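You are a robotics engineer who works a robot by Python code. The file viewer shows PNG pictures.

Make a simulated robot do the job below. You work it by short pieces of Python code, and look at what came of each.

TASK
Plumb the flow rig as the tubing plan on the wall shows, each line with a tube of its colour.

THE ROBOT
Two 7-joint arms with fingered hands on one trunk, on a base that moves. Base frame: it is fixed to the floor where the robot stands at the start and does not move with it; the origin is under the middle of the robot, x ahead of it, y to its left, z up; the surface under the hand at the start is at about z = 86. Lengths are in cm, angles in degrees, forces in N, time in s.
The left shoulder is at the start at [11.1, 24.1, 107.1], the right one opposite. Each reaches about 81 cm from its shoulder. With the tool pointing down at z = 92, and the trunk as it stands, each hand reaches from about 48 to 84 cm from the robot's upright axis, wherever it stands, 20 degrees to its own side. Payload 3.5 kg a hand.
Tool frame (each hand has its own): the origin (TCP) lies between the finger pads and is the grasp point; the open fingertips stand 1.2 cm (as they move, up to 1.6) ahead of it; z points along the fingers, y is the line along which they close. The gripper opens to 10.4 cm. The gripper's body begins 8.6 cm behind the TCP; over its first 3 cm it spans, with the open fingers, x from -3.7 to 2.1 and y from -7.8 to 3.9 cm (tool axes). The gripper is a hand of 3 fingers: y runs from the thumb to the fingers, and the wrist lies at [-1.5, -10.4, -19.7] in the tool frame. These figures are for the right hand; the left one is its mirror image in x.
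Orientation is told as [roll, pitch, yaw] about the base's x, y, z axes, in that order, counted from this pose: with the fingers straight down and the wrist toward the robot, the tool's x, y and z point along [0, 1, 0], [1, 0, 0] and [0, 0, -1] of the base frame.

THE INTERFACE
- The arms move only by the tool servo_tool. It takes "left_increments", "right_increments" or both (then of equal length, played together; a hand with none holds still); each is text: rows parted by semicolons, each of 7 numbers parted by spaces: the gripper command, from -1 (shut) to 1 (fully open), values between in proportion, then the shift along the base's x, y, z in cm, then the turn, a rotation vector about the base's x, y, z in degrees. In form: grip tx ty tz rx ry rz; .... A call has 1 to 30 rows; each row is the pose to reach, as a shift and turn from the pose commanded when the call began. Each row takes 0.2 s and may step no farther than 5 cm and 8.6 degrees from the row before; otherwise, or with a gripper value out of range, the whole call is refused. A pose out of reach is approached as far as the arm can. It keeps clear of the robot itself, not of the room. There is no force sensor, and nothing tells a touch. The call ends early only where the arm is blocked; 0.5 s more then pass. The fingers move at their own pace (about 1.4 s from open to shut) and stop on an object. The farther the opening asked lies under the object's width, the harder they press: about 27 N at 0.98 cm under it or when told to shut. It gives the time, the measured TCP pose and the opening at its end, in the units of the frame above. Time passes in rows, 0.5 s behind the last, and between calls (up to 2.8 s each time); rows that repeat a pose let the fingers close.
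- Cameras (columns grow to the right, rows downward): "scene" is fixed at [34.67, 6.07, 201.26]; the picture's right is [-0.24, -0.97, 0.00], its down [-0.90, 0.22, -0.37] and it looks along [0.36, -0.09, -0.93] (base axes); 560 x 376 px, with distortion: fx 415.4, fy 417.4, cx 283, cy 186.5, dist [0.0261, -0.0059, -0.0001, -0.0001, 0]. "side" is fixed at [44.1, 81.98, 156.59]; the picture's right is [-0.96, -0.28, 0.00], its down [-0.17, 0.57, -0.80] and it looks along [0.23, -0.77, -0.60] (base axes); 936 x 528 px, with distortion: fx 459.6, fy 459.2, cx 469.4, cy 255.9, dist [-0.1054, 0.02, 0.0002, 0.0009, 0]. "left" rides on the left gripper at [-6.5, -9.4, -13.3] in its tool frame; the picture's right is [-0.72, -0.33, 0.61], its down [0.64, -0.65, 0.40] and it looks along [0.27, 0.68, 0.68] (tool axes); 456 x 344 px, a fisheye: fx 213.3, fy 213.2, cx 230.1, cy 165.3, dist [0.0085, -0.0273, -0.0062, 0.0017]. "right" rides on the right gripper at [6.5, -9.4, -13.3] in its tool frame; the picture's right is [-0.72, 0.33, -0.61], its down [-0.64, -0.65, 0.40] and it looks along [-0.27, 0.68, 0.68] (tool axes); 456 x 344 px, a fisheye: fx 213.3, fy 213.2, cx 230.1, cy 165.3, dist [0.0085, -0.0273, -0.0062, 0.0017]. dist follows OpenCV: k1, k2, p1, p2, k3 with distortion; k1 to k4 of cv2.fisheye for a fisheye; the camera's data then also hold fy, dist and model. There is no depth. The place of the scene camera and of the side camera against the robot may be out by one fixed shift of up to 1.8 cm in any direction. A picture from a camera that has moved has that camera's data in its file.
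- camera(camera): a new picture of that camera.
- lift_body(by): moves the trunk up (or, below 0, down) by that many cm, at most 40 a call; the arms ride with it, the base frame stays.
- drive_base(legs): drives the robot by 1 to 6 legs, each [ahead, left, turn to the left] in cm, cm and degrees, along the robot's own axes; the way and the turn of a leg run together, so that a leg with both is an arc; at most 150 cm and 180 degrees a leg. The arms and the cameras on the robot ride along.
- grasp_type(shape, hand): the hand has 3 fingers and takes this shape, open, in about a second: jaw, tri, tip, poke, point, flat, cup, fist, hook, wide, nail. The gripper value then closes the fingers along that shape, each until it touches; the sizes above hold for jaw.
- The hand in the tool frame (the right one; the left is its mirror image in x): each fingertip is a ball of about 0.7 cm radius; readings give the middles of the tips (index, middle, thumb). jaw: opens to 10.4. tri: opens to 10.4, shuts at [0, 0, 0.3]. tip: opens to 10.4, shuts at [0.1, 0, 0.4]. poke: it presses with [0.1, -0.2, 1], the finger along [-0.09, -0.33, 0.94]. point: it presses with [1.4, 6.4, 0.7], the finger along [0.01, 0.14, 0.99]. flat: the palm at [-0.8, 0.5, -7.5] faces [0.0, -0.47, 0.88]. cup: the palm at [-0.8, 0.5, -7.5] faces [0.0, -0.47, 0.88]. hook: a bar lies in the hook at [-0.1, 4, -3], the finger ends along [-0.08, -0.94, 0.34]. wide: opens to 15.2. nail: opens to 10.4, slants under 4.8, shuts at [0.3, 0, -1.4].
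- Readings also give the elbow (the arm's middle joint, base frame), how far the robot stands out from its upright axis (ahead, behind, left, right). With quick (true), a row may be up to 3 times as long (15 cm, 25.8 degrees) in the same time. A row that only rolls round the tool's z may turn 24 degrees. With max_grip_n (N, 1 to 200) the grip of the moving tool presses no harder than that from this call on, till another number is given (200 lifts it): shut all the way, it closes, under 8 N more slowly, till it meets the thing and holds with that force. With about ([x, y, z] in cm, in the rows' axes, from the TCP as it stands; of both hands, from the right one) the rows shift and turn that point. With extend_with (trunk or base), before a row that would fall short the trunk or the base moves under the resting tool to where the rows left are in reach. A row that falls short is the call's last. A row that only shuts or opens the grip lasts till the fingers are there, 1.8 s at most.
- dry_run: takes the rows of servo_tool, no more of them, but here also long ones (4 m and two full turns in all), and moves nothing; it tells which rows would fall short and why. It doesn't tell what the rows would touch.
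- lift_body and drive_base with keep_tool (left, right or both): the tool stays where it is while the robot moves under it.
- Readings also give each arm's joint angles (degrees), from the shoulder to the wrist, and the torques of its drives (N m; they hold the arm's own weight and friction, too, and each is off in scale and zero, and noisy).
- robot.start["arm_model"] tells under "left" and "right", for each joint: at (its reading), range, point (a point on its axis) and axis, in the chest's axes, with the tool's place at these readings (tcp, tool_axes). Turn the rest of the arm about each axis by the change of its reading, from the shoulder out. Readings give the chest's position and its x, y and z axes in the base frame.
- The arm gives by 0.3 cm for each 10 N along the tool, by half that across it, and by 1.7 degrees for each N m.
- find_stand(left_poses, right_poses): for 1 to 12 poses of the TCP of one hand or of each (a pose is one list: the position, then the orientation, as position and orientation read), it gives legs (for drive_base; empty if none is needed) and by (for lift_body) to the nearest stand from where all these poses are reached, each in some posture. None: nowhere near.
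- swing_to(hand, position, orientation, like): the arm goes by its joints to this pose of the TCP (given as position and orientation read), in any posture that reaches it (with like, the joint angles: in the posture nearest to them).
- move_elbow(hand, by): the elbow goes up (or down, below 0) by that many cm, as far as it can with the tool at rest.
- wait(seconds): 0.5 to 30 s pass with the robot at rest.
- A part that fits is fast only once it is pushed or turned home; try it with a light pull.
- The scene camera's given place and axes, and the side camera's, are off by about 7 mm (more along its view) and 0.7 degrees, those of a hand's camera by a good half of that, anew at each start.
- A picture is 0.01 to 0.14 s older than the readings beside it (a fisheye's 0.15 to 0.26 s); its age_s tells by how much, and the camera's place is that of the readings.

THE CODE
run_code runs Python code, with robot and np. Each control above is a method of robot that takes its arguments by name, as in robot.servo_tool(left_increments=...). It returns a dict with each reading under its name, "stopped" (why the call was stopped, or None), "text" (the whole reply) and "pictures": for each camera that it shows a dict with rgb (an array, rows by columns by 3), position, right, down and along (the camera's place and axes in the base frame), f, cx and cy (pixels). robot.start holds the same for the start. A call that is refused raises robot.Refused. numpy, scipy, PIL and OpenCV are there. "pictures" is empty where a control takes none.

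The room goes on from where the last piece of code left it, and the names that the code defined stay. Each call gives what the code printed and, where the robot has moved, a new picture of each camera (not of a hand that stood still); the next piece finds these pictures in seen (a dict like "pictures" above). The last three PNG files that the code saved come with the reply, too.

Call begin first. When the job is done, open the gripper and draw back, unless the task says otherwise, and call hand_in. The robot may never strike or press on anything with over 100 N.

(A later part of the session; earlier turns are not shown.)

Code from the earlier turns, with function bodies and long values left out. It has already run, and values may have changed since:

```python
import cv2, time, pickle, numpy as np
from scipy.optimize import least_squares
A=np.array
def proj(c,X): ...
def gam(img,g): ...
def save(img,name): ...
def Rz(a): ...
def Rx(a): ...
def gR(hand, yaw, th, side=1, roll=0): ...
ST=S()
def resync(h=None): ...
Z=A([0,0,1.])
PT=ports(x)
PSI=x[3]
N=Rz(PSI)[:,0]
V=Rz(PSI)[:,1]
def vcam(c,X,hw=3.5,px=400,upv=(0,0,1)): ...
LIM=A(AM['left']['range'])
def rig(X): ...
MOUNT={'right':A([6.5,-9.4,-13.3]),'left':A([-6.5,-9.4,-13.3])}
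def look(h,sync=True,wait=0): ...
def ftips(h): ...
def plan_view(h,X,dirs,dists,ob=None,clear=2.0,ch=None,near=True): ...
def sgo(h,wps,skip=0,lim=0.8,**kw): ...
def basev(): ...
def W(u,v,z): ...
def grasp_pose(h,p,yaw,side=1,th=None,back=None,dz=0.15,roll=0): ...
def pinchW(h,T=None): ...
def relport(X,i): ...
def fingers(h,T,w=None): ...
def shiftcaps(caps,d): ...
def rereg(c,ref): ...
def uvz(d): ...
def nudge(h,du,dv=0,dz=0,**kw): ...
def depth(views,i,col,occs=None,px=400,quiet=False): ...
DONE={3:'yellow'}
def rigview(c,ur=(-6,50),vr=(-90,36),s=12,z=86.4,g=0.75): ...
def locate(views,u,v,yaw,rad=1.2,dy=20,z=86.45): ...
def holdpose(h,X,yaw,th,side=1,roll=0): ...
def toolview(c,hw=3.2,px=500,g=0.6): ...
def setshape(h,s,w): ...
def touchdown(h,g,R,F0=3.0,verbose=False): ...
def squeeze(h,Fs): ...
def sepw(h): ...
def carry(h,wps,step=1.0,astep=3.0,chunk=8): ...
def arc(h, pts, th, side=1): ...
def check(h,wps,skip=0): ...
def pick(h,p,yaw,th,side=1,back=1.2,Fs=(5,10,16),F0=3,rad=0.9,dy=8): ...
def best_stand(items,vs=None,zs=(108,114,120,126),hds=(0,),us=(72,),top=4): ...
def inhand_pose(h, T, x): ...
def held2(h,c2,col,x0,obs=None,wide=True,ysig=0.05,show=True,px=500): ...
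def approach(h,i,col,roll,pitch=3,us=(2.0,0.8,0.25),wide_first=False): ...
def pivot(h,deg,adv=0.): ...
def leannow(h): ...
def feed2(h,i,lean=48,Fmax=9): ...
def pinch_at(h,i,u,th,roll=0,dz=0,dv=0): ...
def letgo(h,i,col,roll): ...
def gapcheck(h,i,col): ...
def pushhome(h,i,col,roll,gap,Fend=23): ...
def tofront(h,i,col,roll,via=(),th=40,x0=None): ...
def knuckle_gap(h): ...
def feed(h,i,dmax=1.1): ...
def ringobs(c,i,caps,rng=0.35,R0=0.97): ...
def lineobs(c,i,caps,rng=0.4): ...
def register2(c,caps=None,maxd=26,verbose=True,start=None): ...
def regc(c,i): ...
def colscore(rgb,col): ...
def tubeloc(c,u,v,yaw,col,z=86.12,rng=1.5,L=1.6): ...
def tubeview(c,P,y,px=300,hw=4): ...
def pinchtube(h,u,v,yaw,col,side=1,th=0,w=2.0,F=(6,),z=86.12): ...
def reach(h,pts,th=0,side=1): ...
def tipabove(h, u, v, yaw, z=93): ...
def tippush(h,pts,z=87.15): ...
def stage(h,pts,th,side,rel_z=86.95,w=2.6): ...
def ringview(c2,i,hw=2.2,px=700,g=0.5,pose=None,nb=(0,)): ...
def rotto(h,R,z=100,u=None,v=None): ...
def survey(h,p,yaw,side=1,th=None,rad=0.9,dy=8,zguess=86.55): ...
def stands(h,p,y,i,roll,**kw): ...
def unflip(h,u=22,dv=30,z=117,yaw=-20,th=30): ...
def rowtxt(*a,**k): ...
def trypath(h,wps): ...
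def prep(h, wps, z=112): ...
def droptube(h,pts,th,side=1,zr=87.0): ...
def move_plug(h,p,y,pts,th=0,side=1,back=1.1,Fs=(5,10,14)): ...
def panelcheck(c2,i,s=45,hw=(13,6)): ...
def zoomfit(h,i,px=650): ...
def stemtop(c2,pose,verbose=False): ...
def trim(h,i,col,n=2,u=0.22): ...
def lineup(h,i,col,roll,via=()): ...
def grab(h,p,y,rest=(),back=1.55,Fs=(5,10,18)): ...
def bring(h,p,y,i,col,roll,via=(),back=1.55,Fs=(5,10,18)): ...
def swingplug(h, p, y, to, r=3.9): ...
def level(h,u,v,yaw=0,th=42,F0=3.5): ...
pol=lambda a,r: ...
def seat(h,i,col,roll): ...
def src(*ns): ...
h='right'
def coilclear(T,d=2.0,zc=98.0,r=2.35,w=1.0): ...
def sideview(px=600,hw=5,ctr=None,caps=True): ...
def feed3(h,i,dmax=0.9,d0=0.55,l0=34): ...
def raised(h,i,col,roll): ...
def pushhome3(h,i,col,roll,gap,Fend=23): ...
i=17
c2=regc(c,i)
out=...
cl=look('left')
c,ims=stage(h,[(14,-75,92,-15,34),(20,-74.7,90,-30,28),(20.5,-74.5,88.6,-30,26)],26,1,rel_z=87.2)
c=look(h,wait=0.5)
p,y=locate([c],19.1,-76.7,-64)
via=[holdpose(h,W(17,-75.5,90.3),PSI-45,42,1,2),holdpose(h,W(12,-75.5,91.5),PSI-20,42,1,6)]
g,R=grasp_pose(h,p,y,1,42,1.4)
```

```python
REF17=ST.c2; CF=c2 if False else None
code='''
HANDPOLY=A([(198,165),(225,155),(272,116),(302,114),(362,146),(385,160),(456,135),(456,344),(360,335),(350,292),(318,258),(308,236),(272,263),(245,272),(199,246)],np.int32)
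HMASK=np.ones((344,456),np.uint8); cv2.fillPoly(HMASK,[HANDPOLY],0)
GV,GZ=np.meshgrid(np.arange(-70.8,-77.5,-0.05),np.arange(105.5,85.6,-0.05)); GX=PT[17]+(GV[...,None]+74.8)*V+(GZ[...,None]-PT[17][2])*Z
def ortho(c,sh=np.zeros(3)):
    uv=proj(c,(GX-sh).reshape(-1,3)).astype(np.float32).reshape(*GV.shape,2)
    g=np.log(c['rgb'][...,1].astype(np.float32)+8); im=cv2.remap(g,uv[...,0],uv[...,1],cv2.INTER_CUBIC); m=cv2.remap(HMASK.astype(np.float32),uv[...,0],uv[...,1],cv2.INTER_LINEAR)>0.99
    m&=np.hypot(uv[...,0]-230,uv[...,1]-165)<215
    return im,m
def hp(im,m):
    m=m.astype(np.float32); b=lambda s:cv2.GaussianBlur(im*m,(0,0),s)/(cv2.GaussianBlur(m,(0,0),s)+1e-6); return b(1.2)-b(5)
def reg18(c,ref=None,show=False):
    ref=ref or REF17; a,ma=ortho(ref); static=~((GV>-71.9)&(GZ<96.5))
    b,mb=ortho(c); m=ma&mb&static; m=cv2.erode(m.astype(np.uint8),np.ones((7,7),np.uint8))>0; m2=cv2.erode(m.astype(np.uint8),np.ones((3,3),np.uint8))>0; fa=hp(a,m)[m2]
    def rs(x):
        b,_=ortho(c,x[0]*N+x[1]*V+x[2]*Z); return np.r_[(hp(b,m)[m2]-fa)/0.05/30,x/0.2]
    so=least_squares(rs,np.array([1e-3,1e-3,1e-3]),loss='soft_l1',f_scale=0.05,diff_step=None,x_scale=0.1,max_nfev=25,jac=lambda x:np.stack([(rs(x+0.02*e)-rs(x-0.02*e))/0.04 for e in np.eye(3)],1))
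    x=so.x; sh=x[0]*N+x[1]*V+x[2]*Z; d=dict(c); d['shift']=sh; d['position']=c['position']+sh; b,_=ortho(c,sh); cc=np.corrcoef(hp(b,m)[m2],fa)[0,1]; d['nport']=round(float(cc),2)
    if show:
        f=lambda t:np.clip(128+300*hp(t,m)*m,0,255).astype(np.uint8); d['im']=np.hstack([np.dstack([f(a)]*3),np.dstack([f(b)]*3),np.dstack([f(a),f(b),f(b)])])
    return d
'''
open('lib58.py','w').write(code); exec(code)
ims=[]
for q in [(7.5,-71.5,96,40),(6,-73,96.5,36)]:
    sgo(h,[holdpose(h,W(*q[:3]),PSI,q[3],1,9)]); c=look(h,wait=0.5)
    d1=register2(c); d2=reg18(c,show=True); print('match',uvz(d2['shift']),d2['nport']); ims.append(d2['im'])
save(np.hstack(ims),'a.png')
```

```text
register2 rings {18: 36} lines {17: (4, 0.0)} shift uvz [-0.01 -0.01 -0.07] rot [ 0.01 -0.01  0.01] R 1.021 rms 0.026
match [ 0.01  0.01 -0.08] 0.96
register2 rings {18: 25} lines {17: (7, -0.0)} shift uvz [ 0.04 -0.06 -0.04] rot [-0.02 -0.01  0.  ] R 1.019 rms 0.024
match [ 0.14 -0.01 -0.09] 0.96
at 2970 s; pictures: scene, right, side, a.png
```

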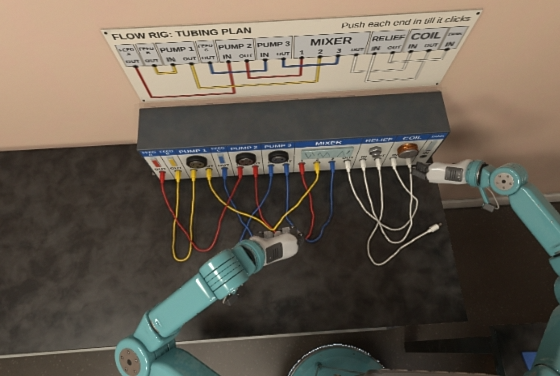

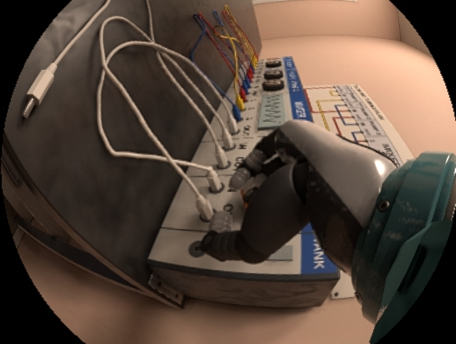

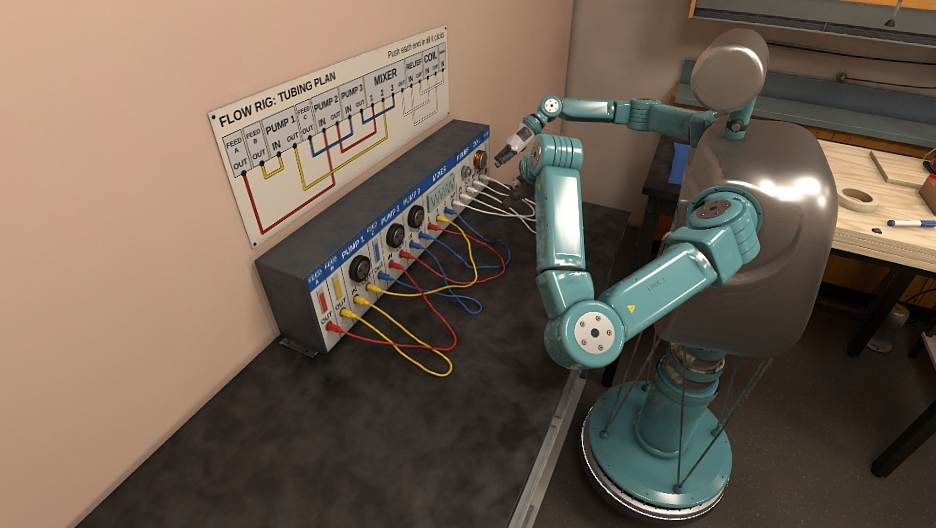

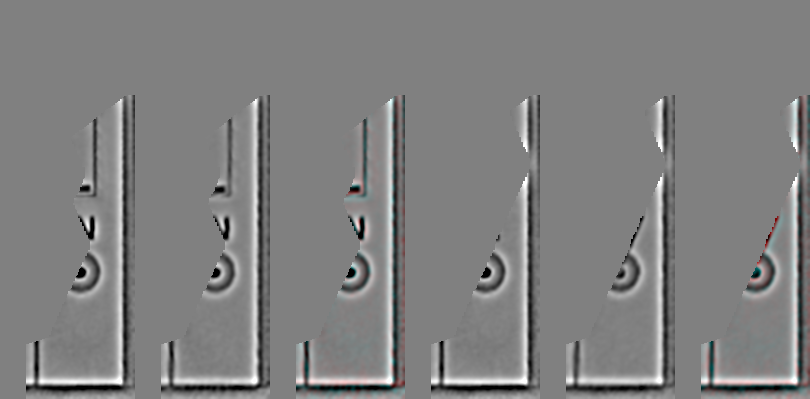

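```python
regc_old=regc
def regc(c,i):
    if i!=17: return regc_old(c,i)
    d=reg18(c)
    return d if d['nport']>0.7 else regc_old(c,i)
sgo(h,[holdpose(h,W(14,-74,99),PSI-20,40,1,4)])
grab(h,p,y,via+[holdpose(h,PT[i]-2.5*N,PSI,32,1,9),holdpose(h,PT[i]-2.5*N,PSI,46,1,9)],back=1.4)
c=look(h,sync=False,wait=0.5); c['shift']=np.zeros(3); print(ftips(h)); off=ST.off.copy()
xm,tp,ims=held2(h,c,'white',[1.3,-0.2,-0.05,0,40,0],px=500); ST.off=off; save(np.hstack(ims),'a.png')
```

```text
survey [ 56.08 -42.5   86.77 -74.04  -0.06] moved [-0.26  0.05  0.22] inl 155 197
touch dz -0.50 at [ 0.12 -0.21 -0.12] F [ 0.91 -0.59  3.48] w 2.48 idx [ 0.16  1.88 -1.42] th [ 0.17 -1.91 -1.41]
squeezed (5, 10, 18) w 0.84 idx [ 0.9   0.96 -1.36] th [ 0.23 -1.32 -1.54]
w 0.81 idx [ 0.39  1.   -1.33] th [ 0.55 -1.37 -1.54]
inhand [ 1.35 -0.2   0.05 -1.98 37.56 16.54] scores [8.5 7.9 7.1 6.9 6.4] inl 23 28 tip(tool) [-2.04 -0.3   0.25] sd [0.3  0.1  0.18]
at 2990 s; pictures: scene, right, side, b.png, a.png
```

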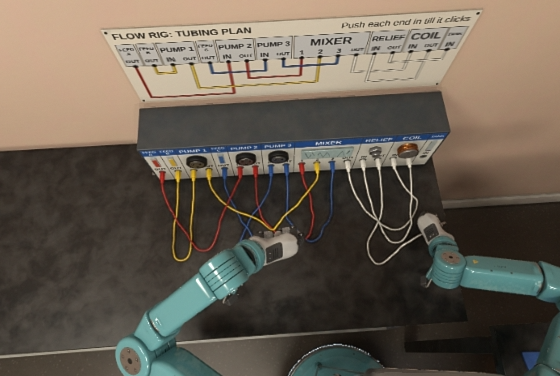

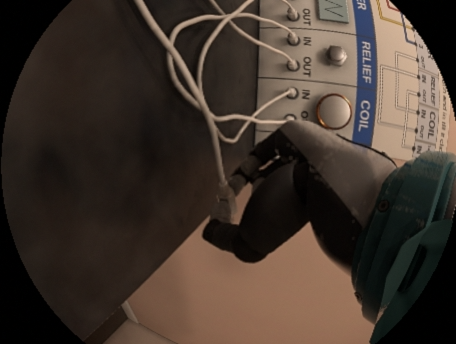

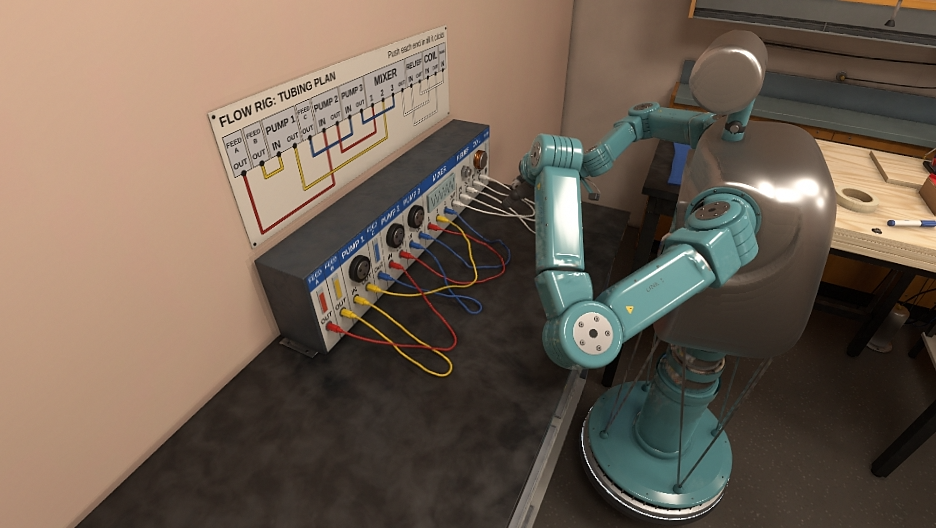

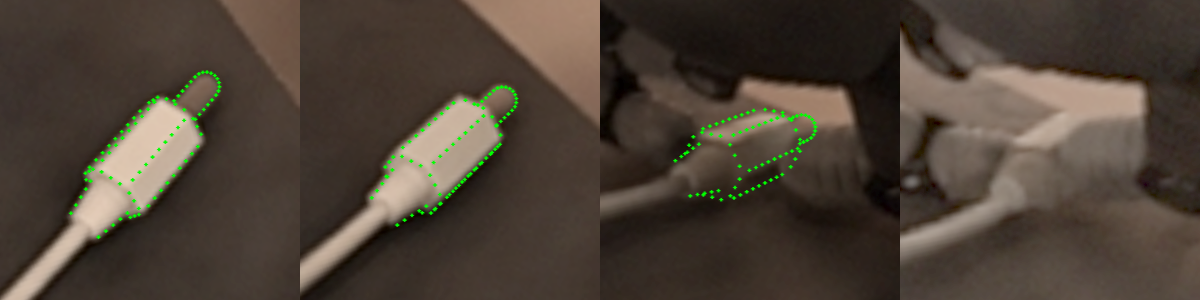

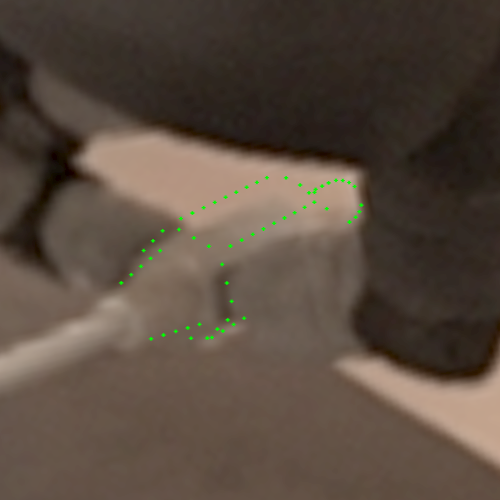

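```python
ims=tofront(h,i,'white',9,via=via); c=look(h,wait=0.5)
save(np.hstack(ims+[toolview(c,3,400,0.55)]),'a.png'); print(ST.r[h+'_joint angles'],uvz(ST.off))
```

```text
margins [20, 36, 50] clear [31.0, 1.7] every row is in reach

inhand [ 1.26 -0.18  0.11 -0.04 29.58 23.83] scores [16.7 15.9 13.9 13.8 13.6] inl 22 41 tip(tool) [-2.2  -0.18 -0.18] sd [0.06 0.02 0.1 ]
w 0.70 idx [ 0.31  1.06 -1.35] th [ 0.26 -1.23 -1.53] tip [ 4.55 -0.29  0.94] ports 0.97
[123.1, 40.5, -147.7, 81.9, 32.8, 25.9, 20.8] [ 0.05  0.14 -0.01]
at 2997 s; pictures: scene, right, side, a.png
```

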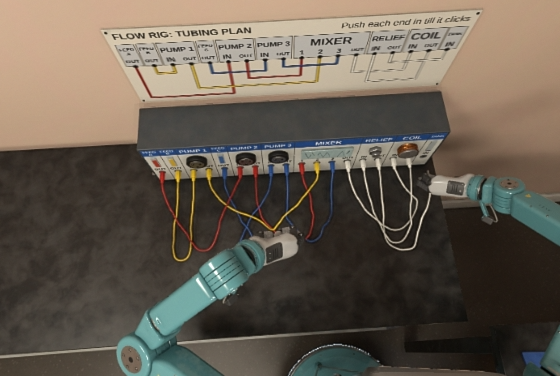

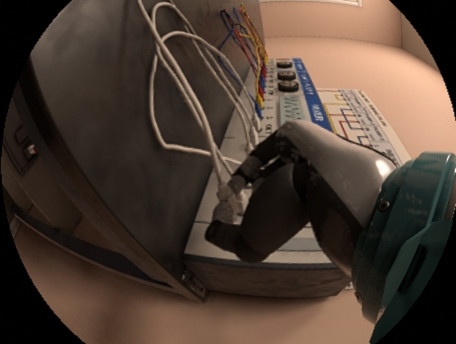

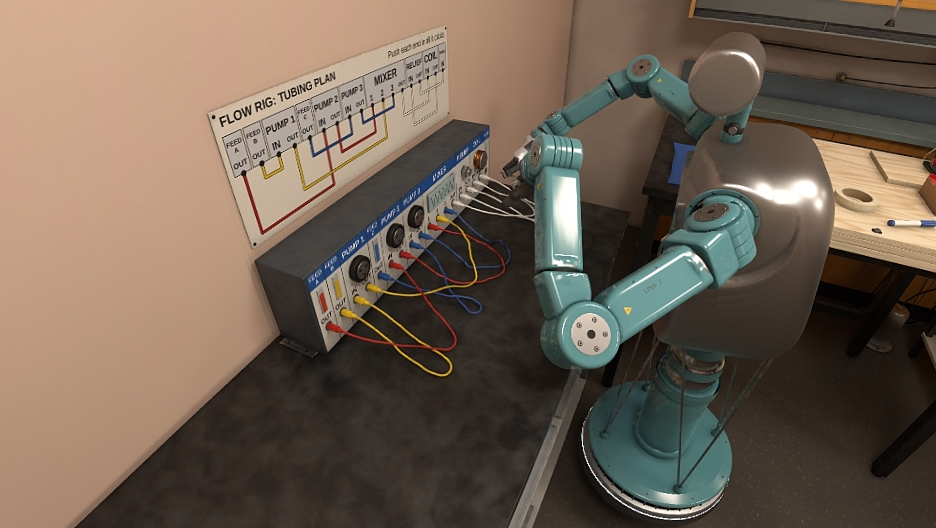

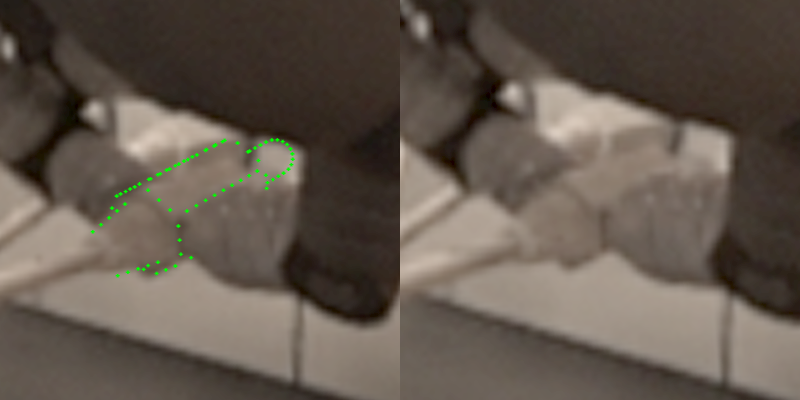

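```python
print(LIM.T)
assert check(h,[holdpose(h,PT[i]-2.9*N,PSI,32,1,9),holdpose(h,PT[i]-1.8*N,PSI,47,1,9),holdpose(h,PT[i]-4.5*N+2.5*Z,PSI,46,1,9)])
ims=approach(h,i,'white',9,pitch=3); ims.append(trim(h,i,'white'))
print('knuckle %.2f lean %.0f'%(knuckle_gap(h),leannow(h)),ST.r[h+'_joint angles'])
save(np.hstack(ims),'a.png'); save(panelcheck(ST.c2,i),'b.png'); save(zoomfit(h,i,500),'c.png')
```

```text
[[ -66.  -23. -147.    2. -164. -115. -172.]
 [ 170.  147.  147.  144.  164.  115.  172.]]
margins [38, 45, 48] clear [39.4, -1.0] every row is in reach

 u 2.0 tip [ 1.94  0.   -0.18] ports 0.97 shift [-0.01  0.08 -0.14] x [ 1.41 -0.18  0.04 -0.17 31.08 20.54]
 u 0.8 tip [ 1.03  0.05 -0.23] ports 0.98 shift [-0.04  0.01  0.04] x [ 1.22 -0.17 -0.03 -0.23 35.17 24.93]
 u 0.25 tip [ 0.29 -0.   -0.04] ports 0.98 shift [-0.04 -0.   -0.05] x [ 1.22 -0.16 -0.07 -0.81 36.4  23.62]
   stem edge [-0.02  0.01  0.02 -0.11] e [-0.02  0.43  0.9 ]
  trim tip [ 0.29 -0.01 -0.05]
knuckle 1.11 lean 38 [112.9, 34.9, -138.5, 63.1, 17.3, 34.1, 37.0]
at 3001 s; pictures: scene, right, side, a.png, b.png, c.png
```

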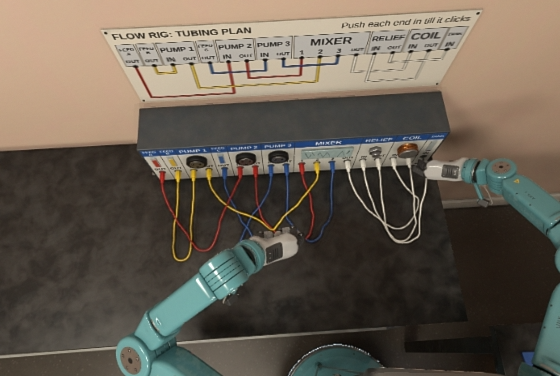

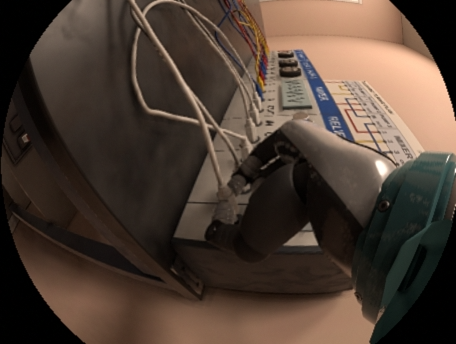

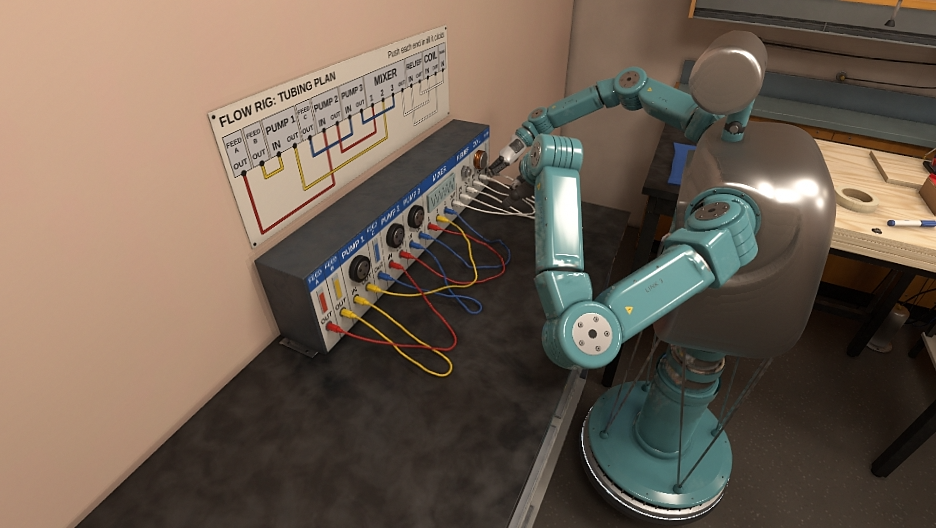

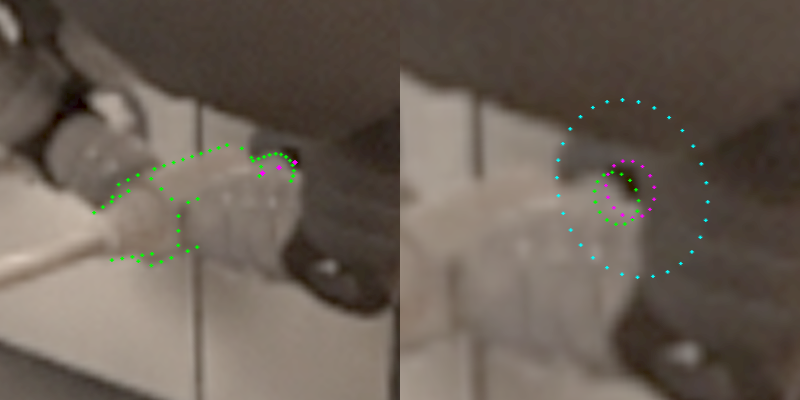

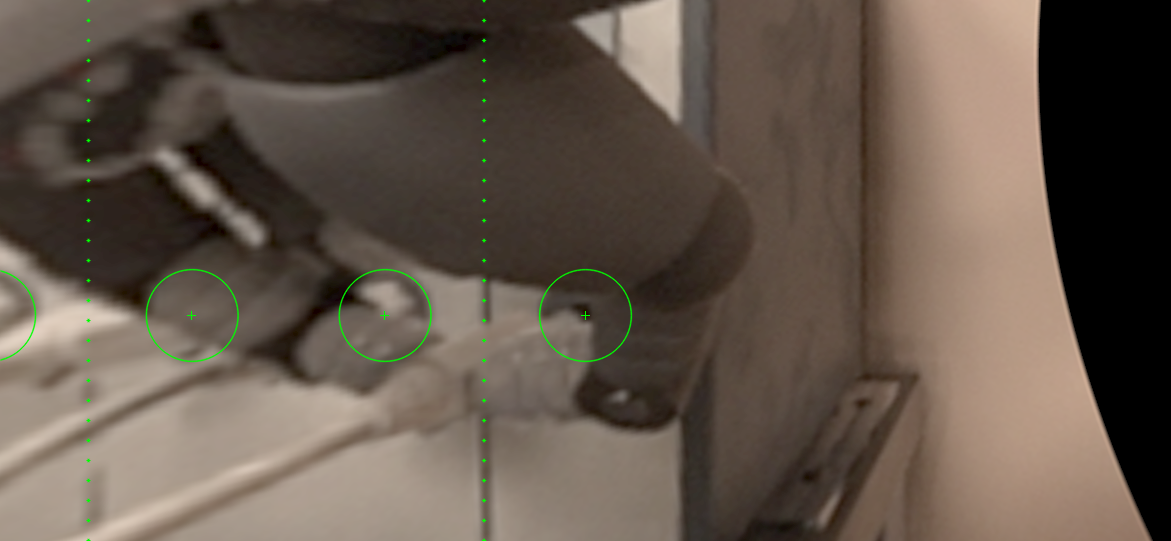

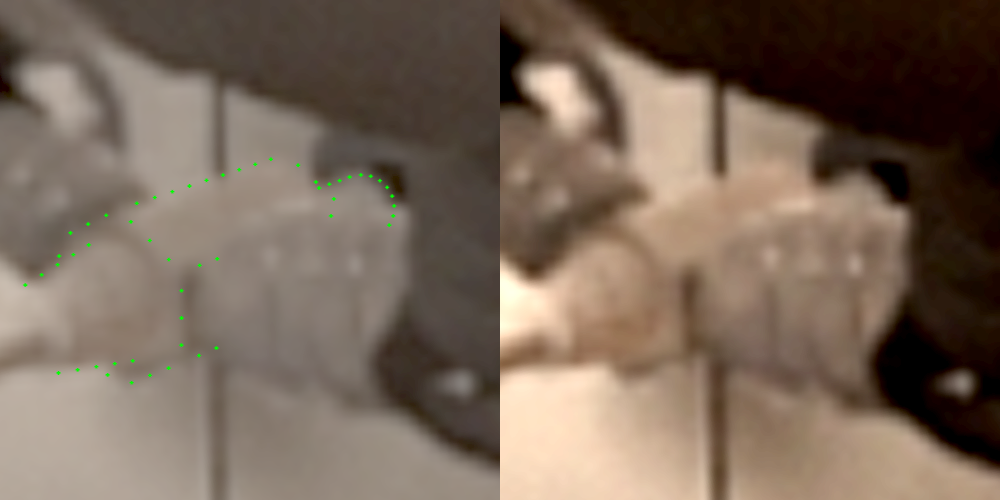

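```python
up_=Rz(PSI)@Rx(9)@Z; p_,R_=pinch_at(h,i,3.4,46,9); p2_,R2_=pinch_at(h,i,2.6,44,9)
cc=[coilclear((p_+up_*2.7,R_),d=2.25,w=2.1)[0],coilclear((p2_+up_*1.5,R2_),d=2.25,w=2.1)[0],coilclear(pinch_at(h,i,1.7,42,9),d=2.25)[0]]; print(cc)
assert min(cc)>0.3
gap=seat(h,i,'white',9); print('gap',gap)
```

```text
[1.36, 0.78, 1.4]
  feed [(-0.17, 0.1), (0.21, 0.5), (0.18, 2.8), (0.34, 5.1), (0.63, 5.1), (0.81, 7.1), (0.75, 7.5), (0.82, 11.0)] F [-11.01  -0.88   1.96] m [0.97 0.14 0.16] lean 43 w 0.74 idx [ 0.37  0.91 -1.37] th [ 0.41 -1.25 -1.51] True
port 18 gap 0.68 roll 42 score 9 [0.58, 0.46, 0.66]
  push w 0.64 [(0.03, -0.5), (0.22, -0.6), (0.36, -0.5), (0.72, 0.2), (0.8, -0.4), (0.9, 2.8), (0.96, 7.1), (0.99, 10.5), (1.39, 8.8), (1.52, 9.9), (1.56, 14.3), (1.38, 17.0), (1.54, 22.7), (1.58, 26.1)] F [-26.08   0.13   1.24] w 0.94 idx [ 0.37  0.93 -1.64] th [ 0.44 -1.09 -1.73]
port 18 gap -0.04 roll 42 score 16 [-0.0, -0.06, -0.0]
gap -0.04000000000000009
at 3039 s; pictures: scene, right, side, a.png
```

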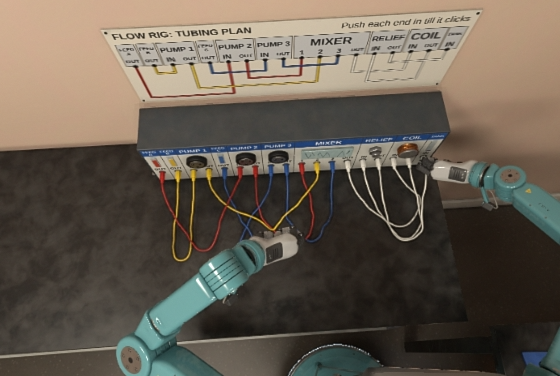

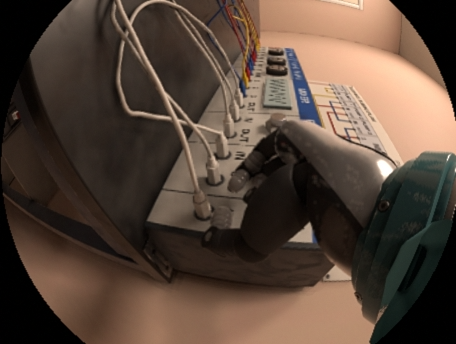

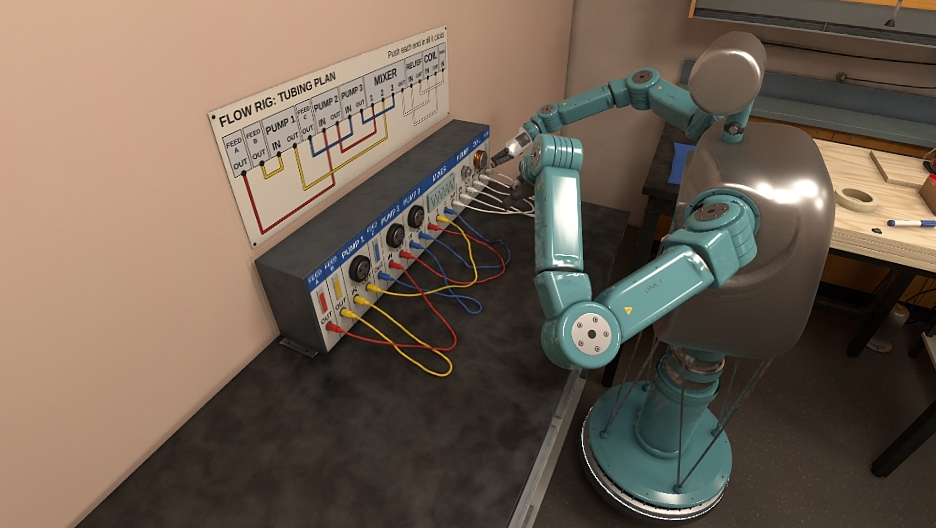

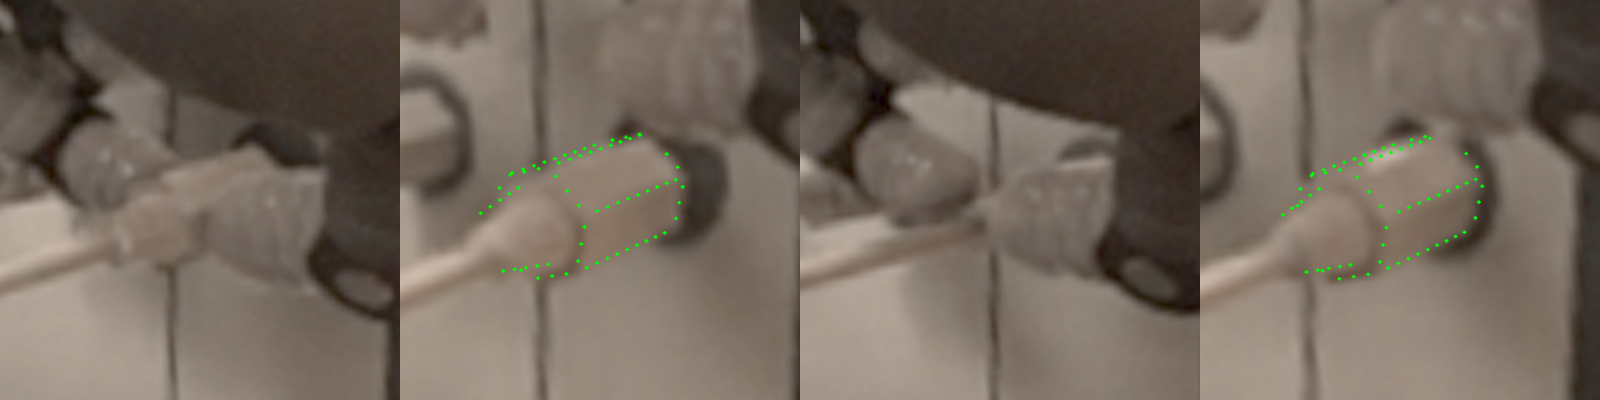

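```python
regc=regc_old
nudge(h,-3,0,2)
COL={0:'red',5:'red',6:'red',9:'red',1:'yellow',2:'yellow',3:'yellow',10:'yellow',4:'blue',7:'blue',8:'blue',11:'blue',12:'white',13:'white',14:'white',15:'white',16:'white',17:'white'}
print(DONE==COL)
GAPS={}; GIM={}
def inspectports(js,vv):
    sgo(h,[holdpose(h,W(6.5,vv,97.5),PSI,44,1,9)]); c=look(h,wait=0.6); c2=register2(c,verbose=False)
    if c2['nport']==0: c2=dict(c); c2['shift']=np.zeros(3)
    for j in js:
        g,im=depth([c2],j,COL[j],[shiftcaps(fingers(h,c['T'],2.1),c2['shift'])]); GAPS[j]=g; GIM[j]=im[0]
inspectports([17,16],-72.5); inspectports([15,14],-63.5)
save(np.hstack([GIM[j] for j in (14,15,16,17)]),'a.png')
```

```text
True
port 18 gap -0.02 roll 48 score 18 [-0.06, -0.06, -0.04]
port 17 gap -0.02 roll 36 score 15 [0.18, -0.0, -0.04]
port 16 gap 0.32 roll 30 score 19 [0.34, 0.32, 0.32]
port 15 gap -0.00 roll 36 score 14 [-0.02, -0.0, 0.02]
at 3043 s; pictures: scene, right, side, a.png
```

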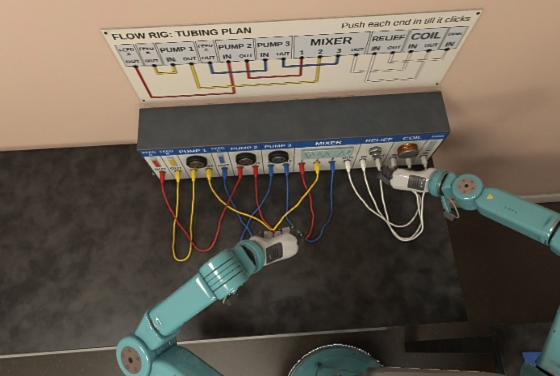

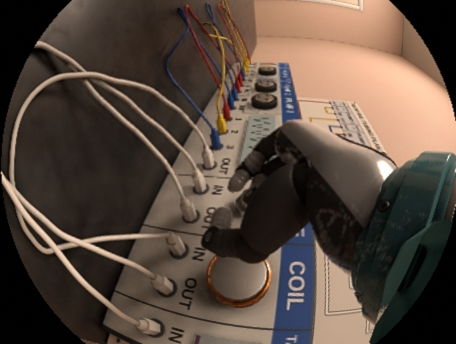

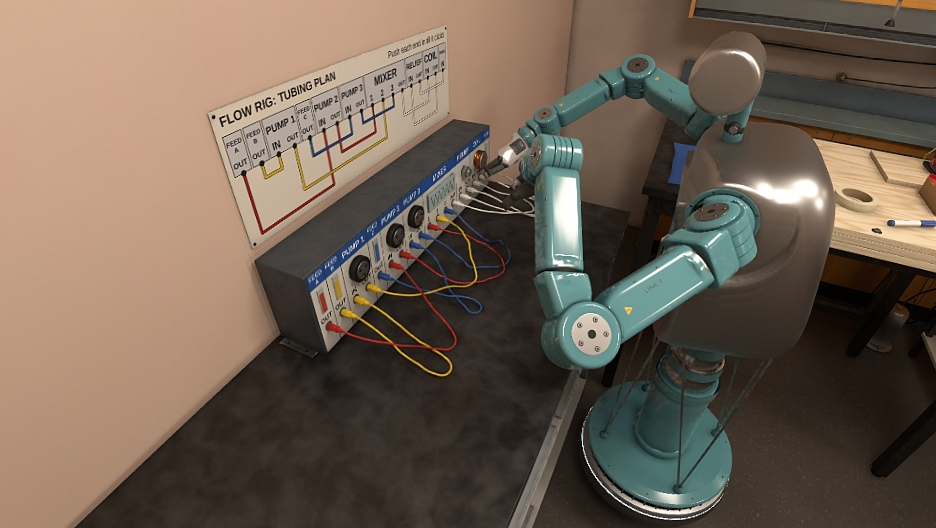

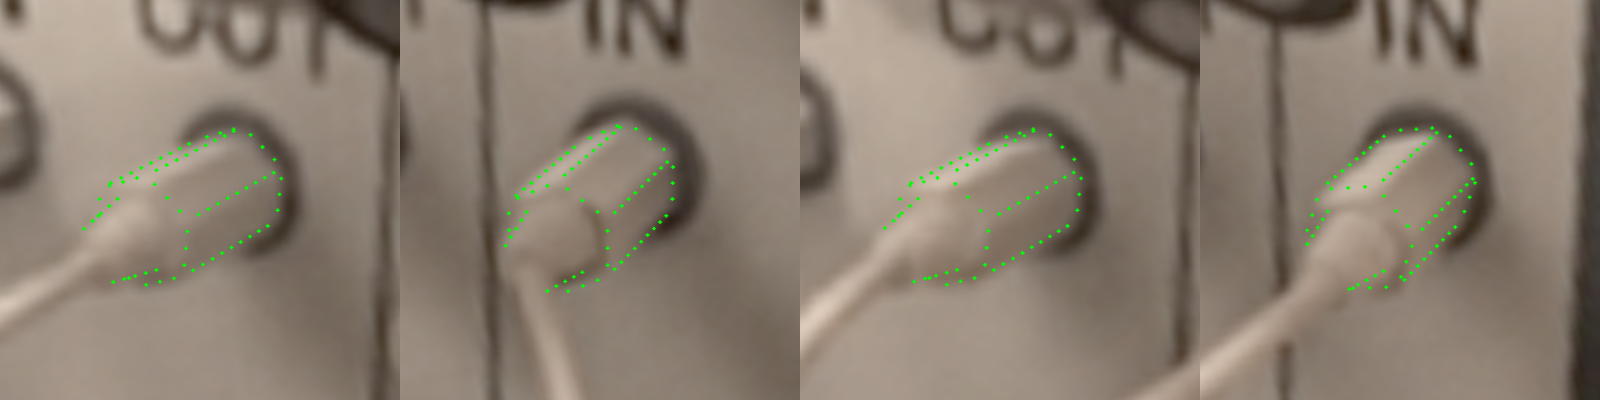

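```python
ims=[]; cc_=[]
for q in [(6.0,-68.1,97.0,44),(5.5,-70.5,96.5,36),(5.0,-66.0,96.0,40)]:
    sgo(h,[holdpose(h,W(*q[:3]),PSI,q[3],1,9)],lim=0.0); c=look(h,wait=0.6); c2=register2(c)
    if c2['nport']==0: c2=dict(c); c2['shift']=np.zeros(3)
    cc_.append(c2)
    row=[]
    for j in (14,15):
        g,im=depth([c2],j,COL[j],[shiftcaps(fingers(h,c['T'],2.1),c2['shift'])]); row.append(im[0])
    ims.append(np.vstack(row))
save(np.hstack(ims),'a.png')
```

```text
register2 rings {16: 14, 18: 9} lines {17: (12, 0.0)} shift uvz [-0.07  0.02 -0.09] rot [ 0.02 -0.03  0.  ] R 1.020 rms 0.009
port 15 gap 0.04 roll 42 score 20 [0.24, 0.08, -0.02]
port 16 gap 0.20 roll 24 score 16 [0.1, 0.12, 0.14]
register2 rings {16: 18} lines {17: (7, -0.01)} shift uvz [ 0.    0.06 -0.15] rot [ 0.01 -0.02  0.01] R 1.019 rms 0.014
port 15 gap 0.08 roll 42 score 20 [0.12, 0.04, 0.06]
port 16 gap 0.12 roll 30 score 19 [0.04, 0.3, 0.22]
register2 rings {15: 16, 18: 13} lines {15: (4, 0.01), 17: (14, 0.0)} shift uvz [-0.04 -0.02 -0.16] rot [ 0.   -0.02  0.  ] R 1.025 rms 0.011
port 15 gap 0.06 roll 42 score 19 [-0.04, 0.04, 0.1]
port 16 gap 0.24 roll 30 score 17 [0.16, 0.2, 0.26]
at 3047 s; pictures: scene, right, side, a.png
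```

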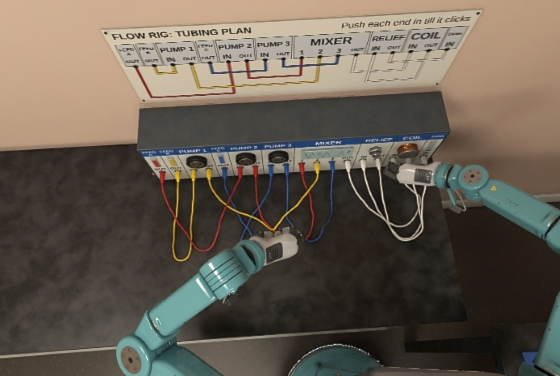

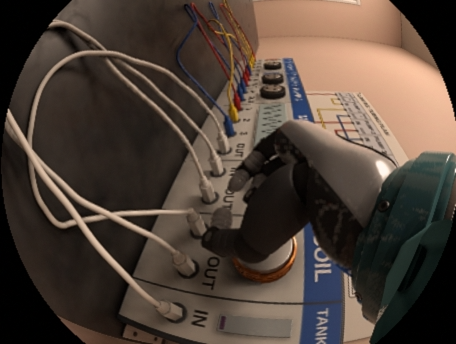

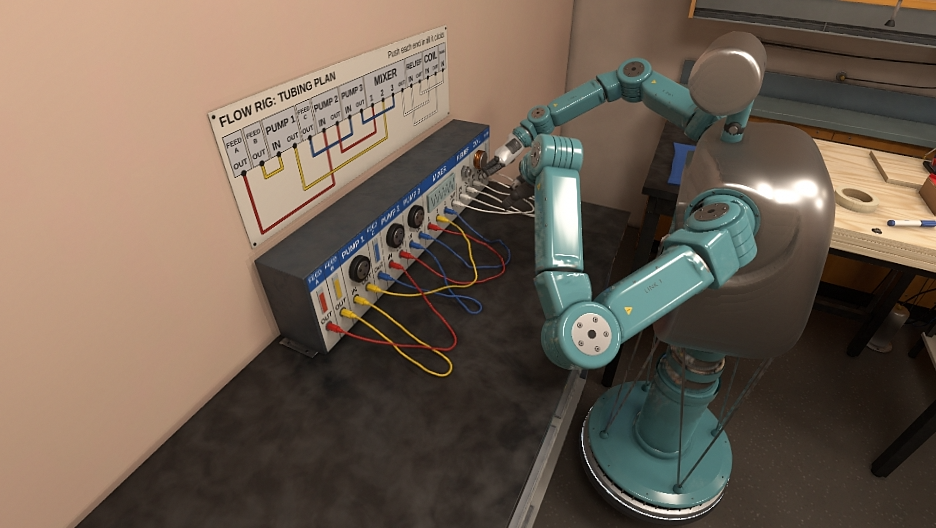

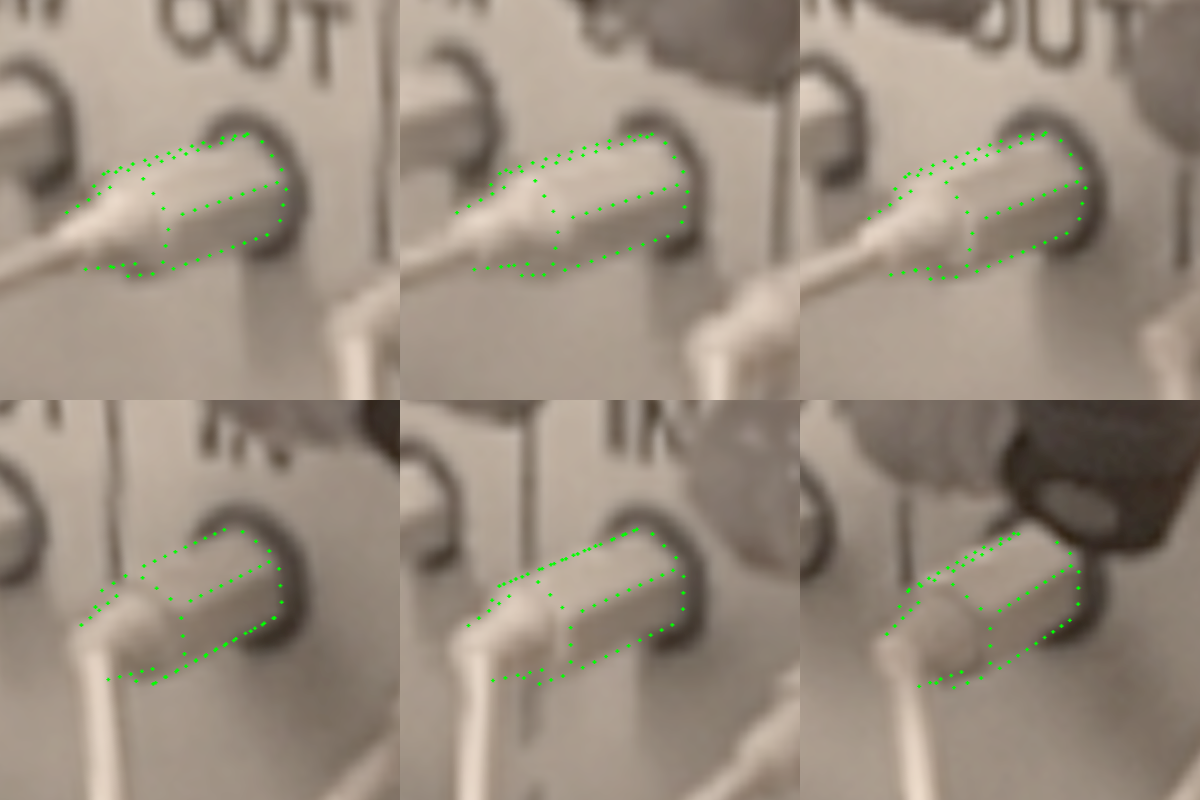

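```python
sgo(h,[holdpose(h,W(12,-72,100),PSI,40,1,6),holdpose(h,W(18,-80,106),PSI-5,35,1,0)],lim=0.0)
resync('left'); Lpark=ST.cmd['left']
X=W(1.0,-66,92)
o=plan_view('left',X,[-V+0.35*N-0.25*Z,-V+0.4*N-0.35*Z,-V+0.45*N-0.3*Z],(16,19,22),clear=2.8)
for t in o[:8]: print(round(t[0],1),rig(t[1]).round(1),t[3],rig(t[1]+t[2]@MOUNT['left']).round(1))
```

```text
-6.7 [  7.9 -65.7 103.2] {'di': 2, 'D': 19, 'px': (120, 90), 'mg': 34, 'sep': 10.1, 'env': 3.7, 'rot': 92} [  8.5 -49.3  97. ]
-6.7 [  9.4 -66.1 102.2] {'di': 1, 'D': 19, 'px': (120, 90), 'mg': 30, 'sep': 10.5, 'env': 2.9, 'rot': 102} [  7.7 -49.2  97.9]
-7.1 [  8.5 -66.6 100. ] {'di': 1, 'D': 19, 'px': (170, 90), 'mg': 32, 'sep': 12.5, 'env': 3.0, 'rot': 117} [  7.7 -49.2  97.9]
-7.1 [ 10.3 -66.2 101.4] {'di': 2, 'D': 19, 'px': (120, 90), 'mg': 33, 'sep': 10.9, 'env': 3.7, 'rot': 106} [  8.5 -49.3  97. ]
-7.2 [  7.3 -66.3 101. ] {'di': 2, 'D': 19, 'px': (170, 90), 'mg': 33, 'sep': 12.0, 'env': 3.5, 'rot': 106} [  8.5 -49.3  97. ]
-7.2 [  8.  -65.8 102.9] {'di': 2, 'D': 19, 'px': (75, 170), 'mg': 24, 'sep': 9.6, 'env': 3.3, 'rot': 74} [  8.5 -49.3  97. ]
-7.3 [  8.2 -61.8 104.2] {'di': 0, 'D': 22, 'px': (120, 90), 'mg': 34, 'sep': 12.8, 'env': 3.3, 'rot': 91} [  8.1 -45.8  97.1]
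-7.5 [  9.2 -66.7  99.3] {'di': 2, 'D': 19, 'px': (170, 90), 'mg': 32, 'sep': 12.5, 'env': 3.9, 'rot': 121} [  8.5 -49.3  97. ]
at 3049 s; pictures: scene, right, side
```

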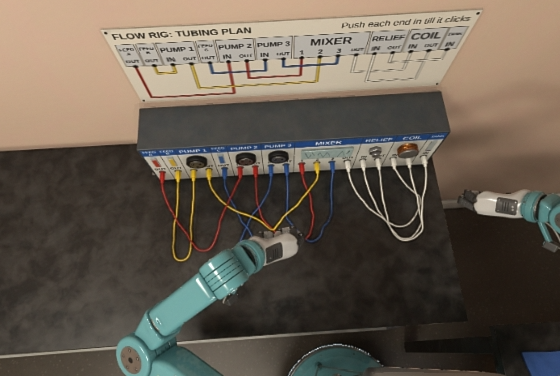

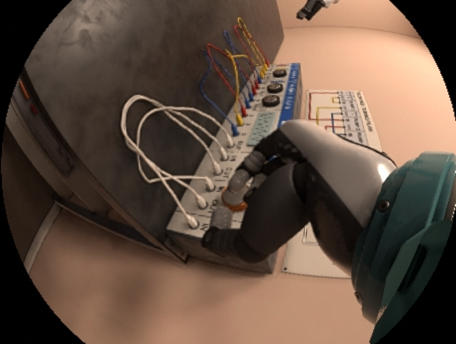

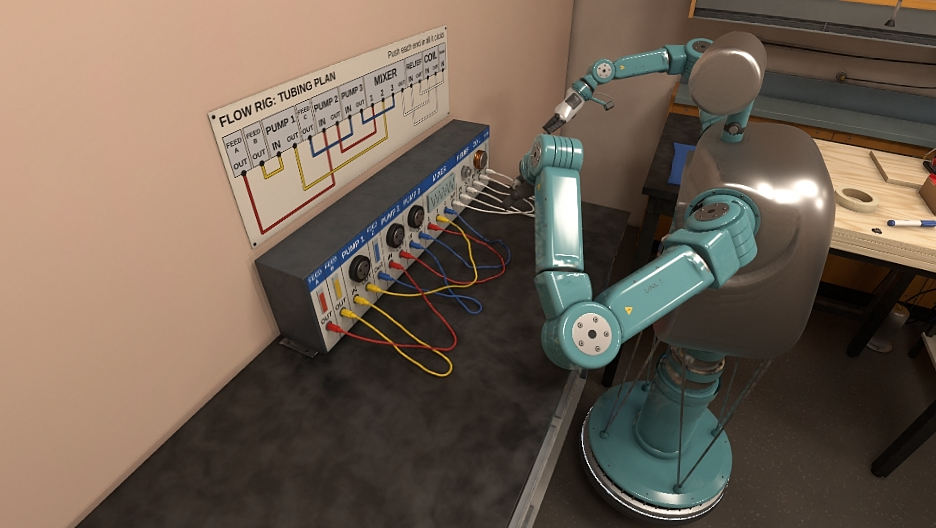

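```python
oo=o[0]; oo=(oo[0],oo[1]+0.8*Z,oo[2]); wl=[(oo[1]-8*N+6*V+3*Z,oo[2]),(oo[1],oo[2])]
sgo('left',wl); cl=look('left',wait=0.7); cl2=register2(cl,caps=[])
if cl2['nport']==0: cl2=cl
ims=[]
for j in (13,14,15,16,17):
    g,im=depth([cl2],j,COL[j]); ims.append(cv2.resize(im[0],(300,300)))
save(np.hstack(ims),'b.png')
save(gam(vcam(cl2,W(1.7,-65,92),4.5,900)['rgb'],0.7),'a.png')
```

```text
elbow left -> 104.93 
register2 rings {14: 15, 15: 24, 16: 18, 17: 14} lines {15: (12, 0.01)} shift uvz [-0.09  0.03 -0.29] rot [-0.07  0.02  0.02] R 1.036 rms 0.016
port 14 gap -0.00 roll 24 score 10 [-0.0, -0.0, -0.0]
port 15 gap 0.04 roll 30 score 20 [0.06, 0.04, 0.06]
port 16 gap -0.20 roll 24 score 17 [-0.2, -0.2, -0.2]
port 17 gap 0.02 roll 30 score 18 [0.04, 0.02, 0.06]
port 18 gap -0.14 roll 36 score 16 [-0.16, -0.14, -0.14]
at 3056 s; pictures: scene, left, side, b.png, a.png
```

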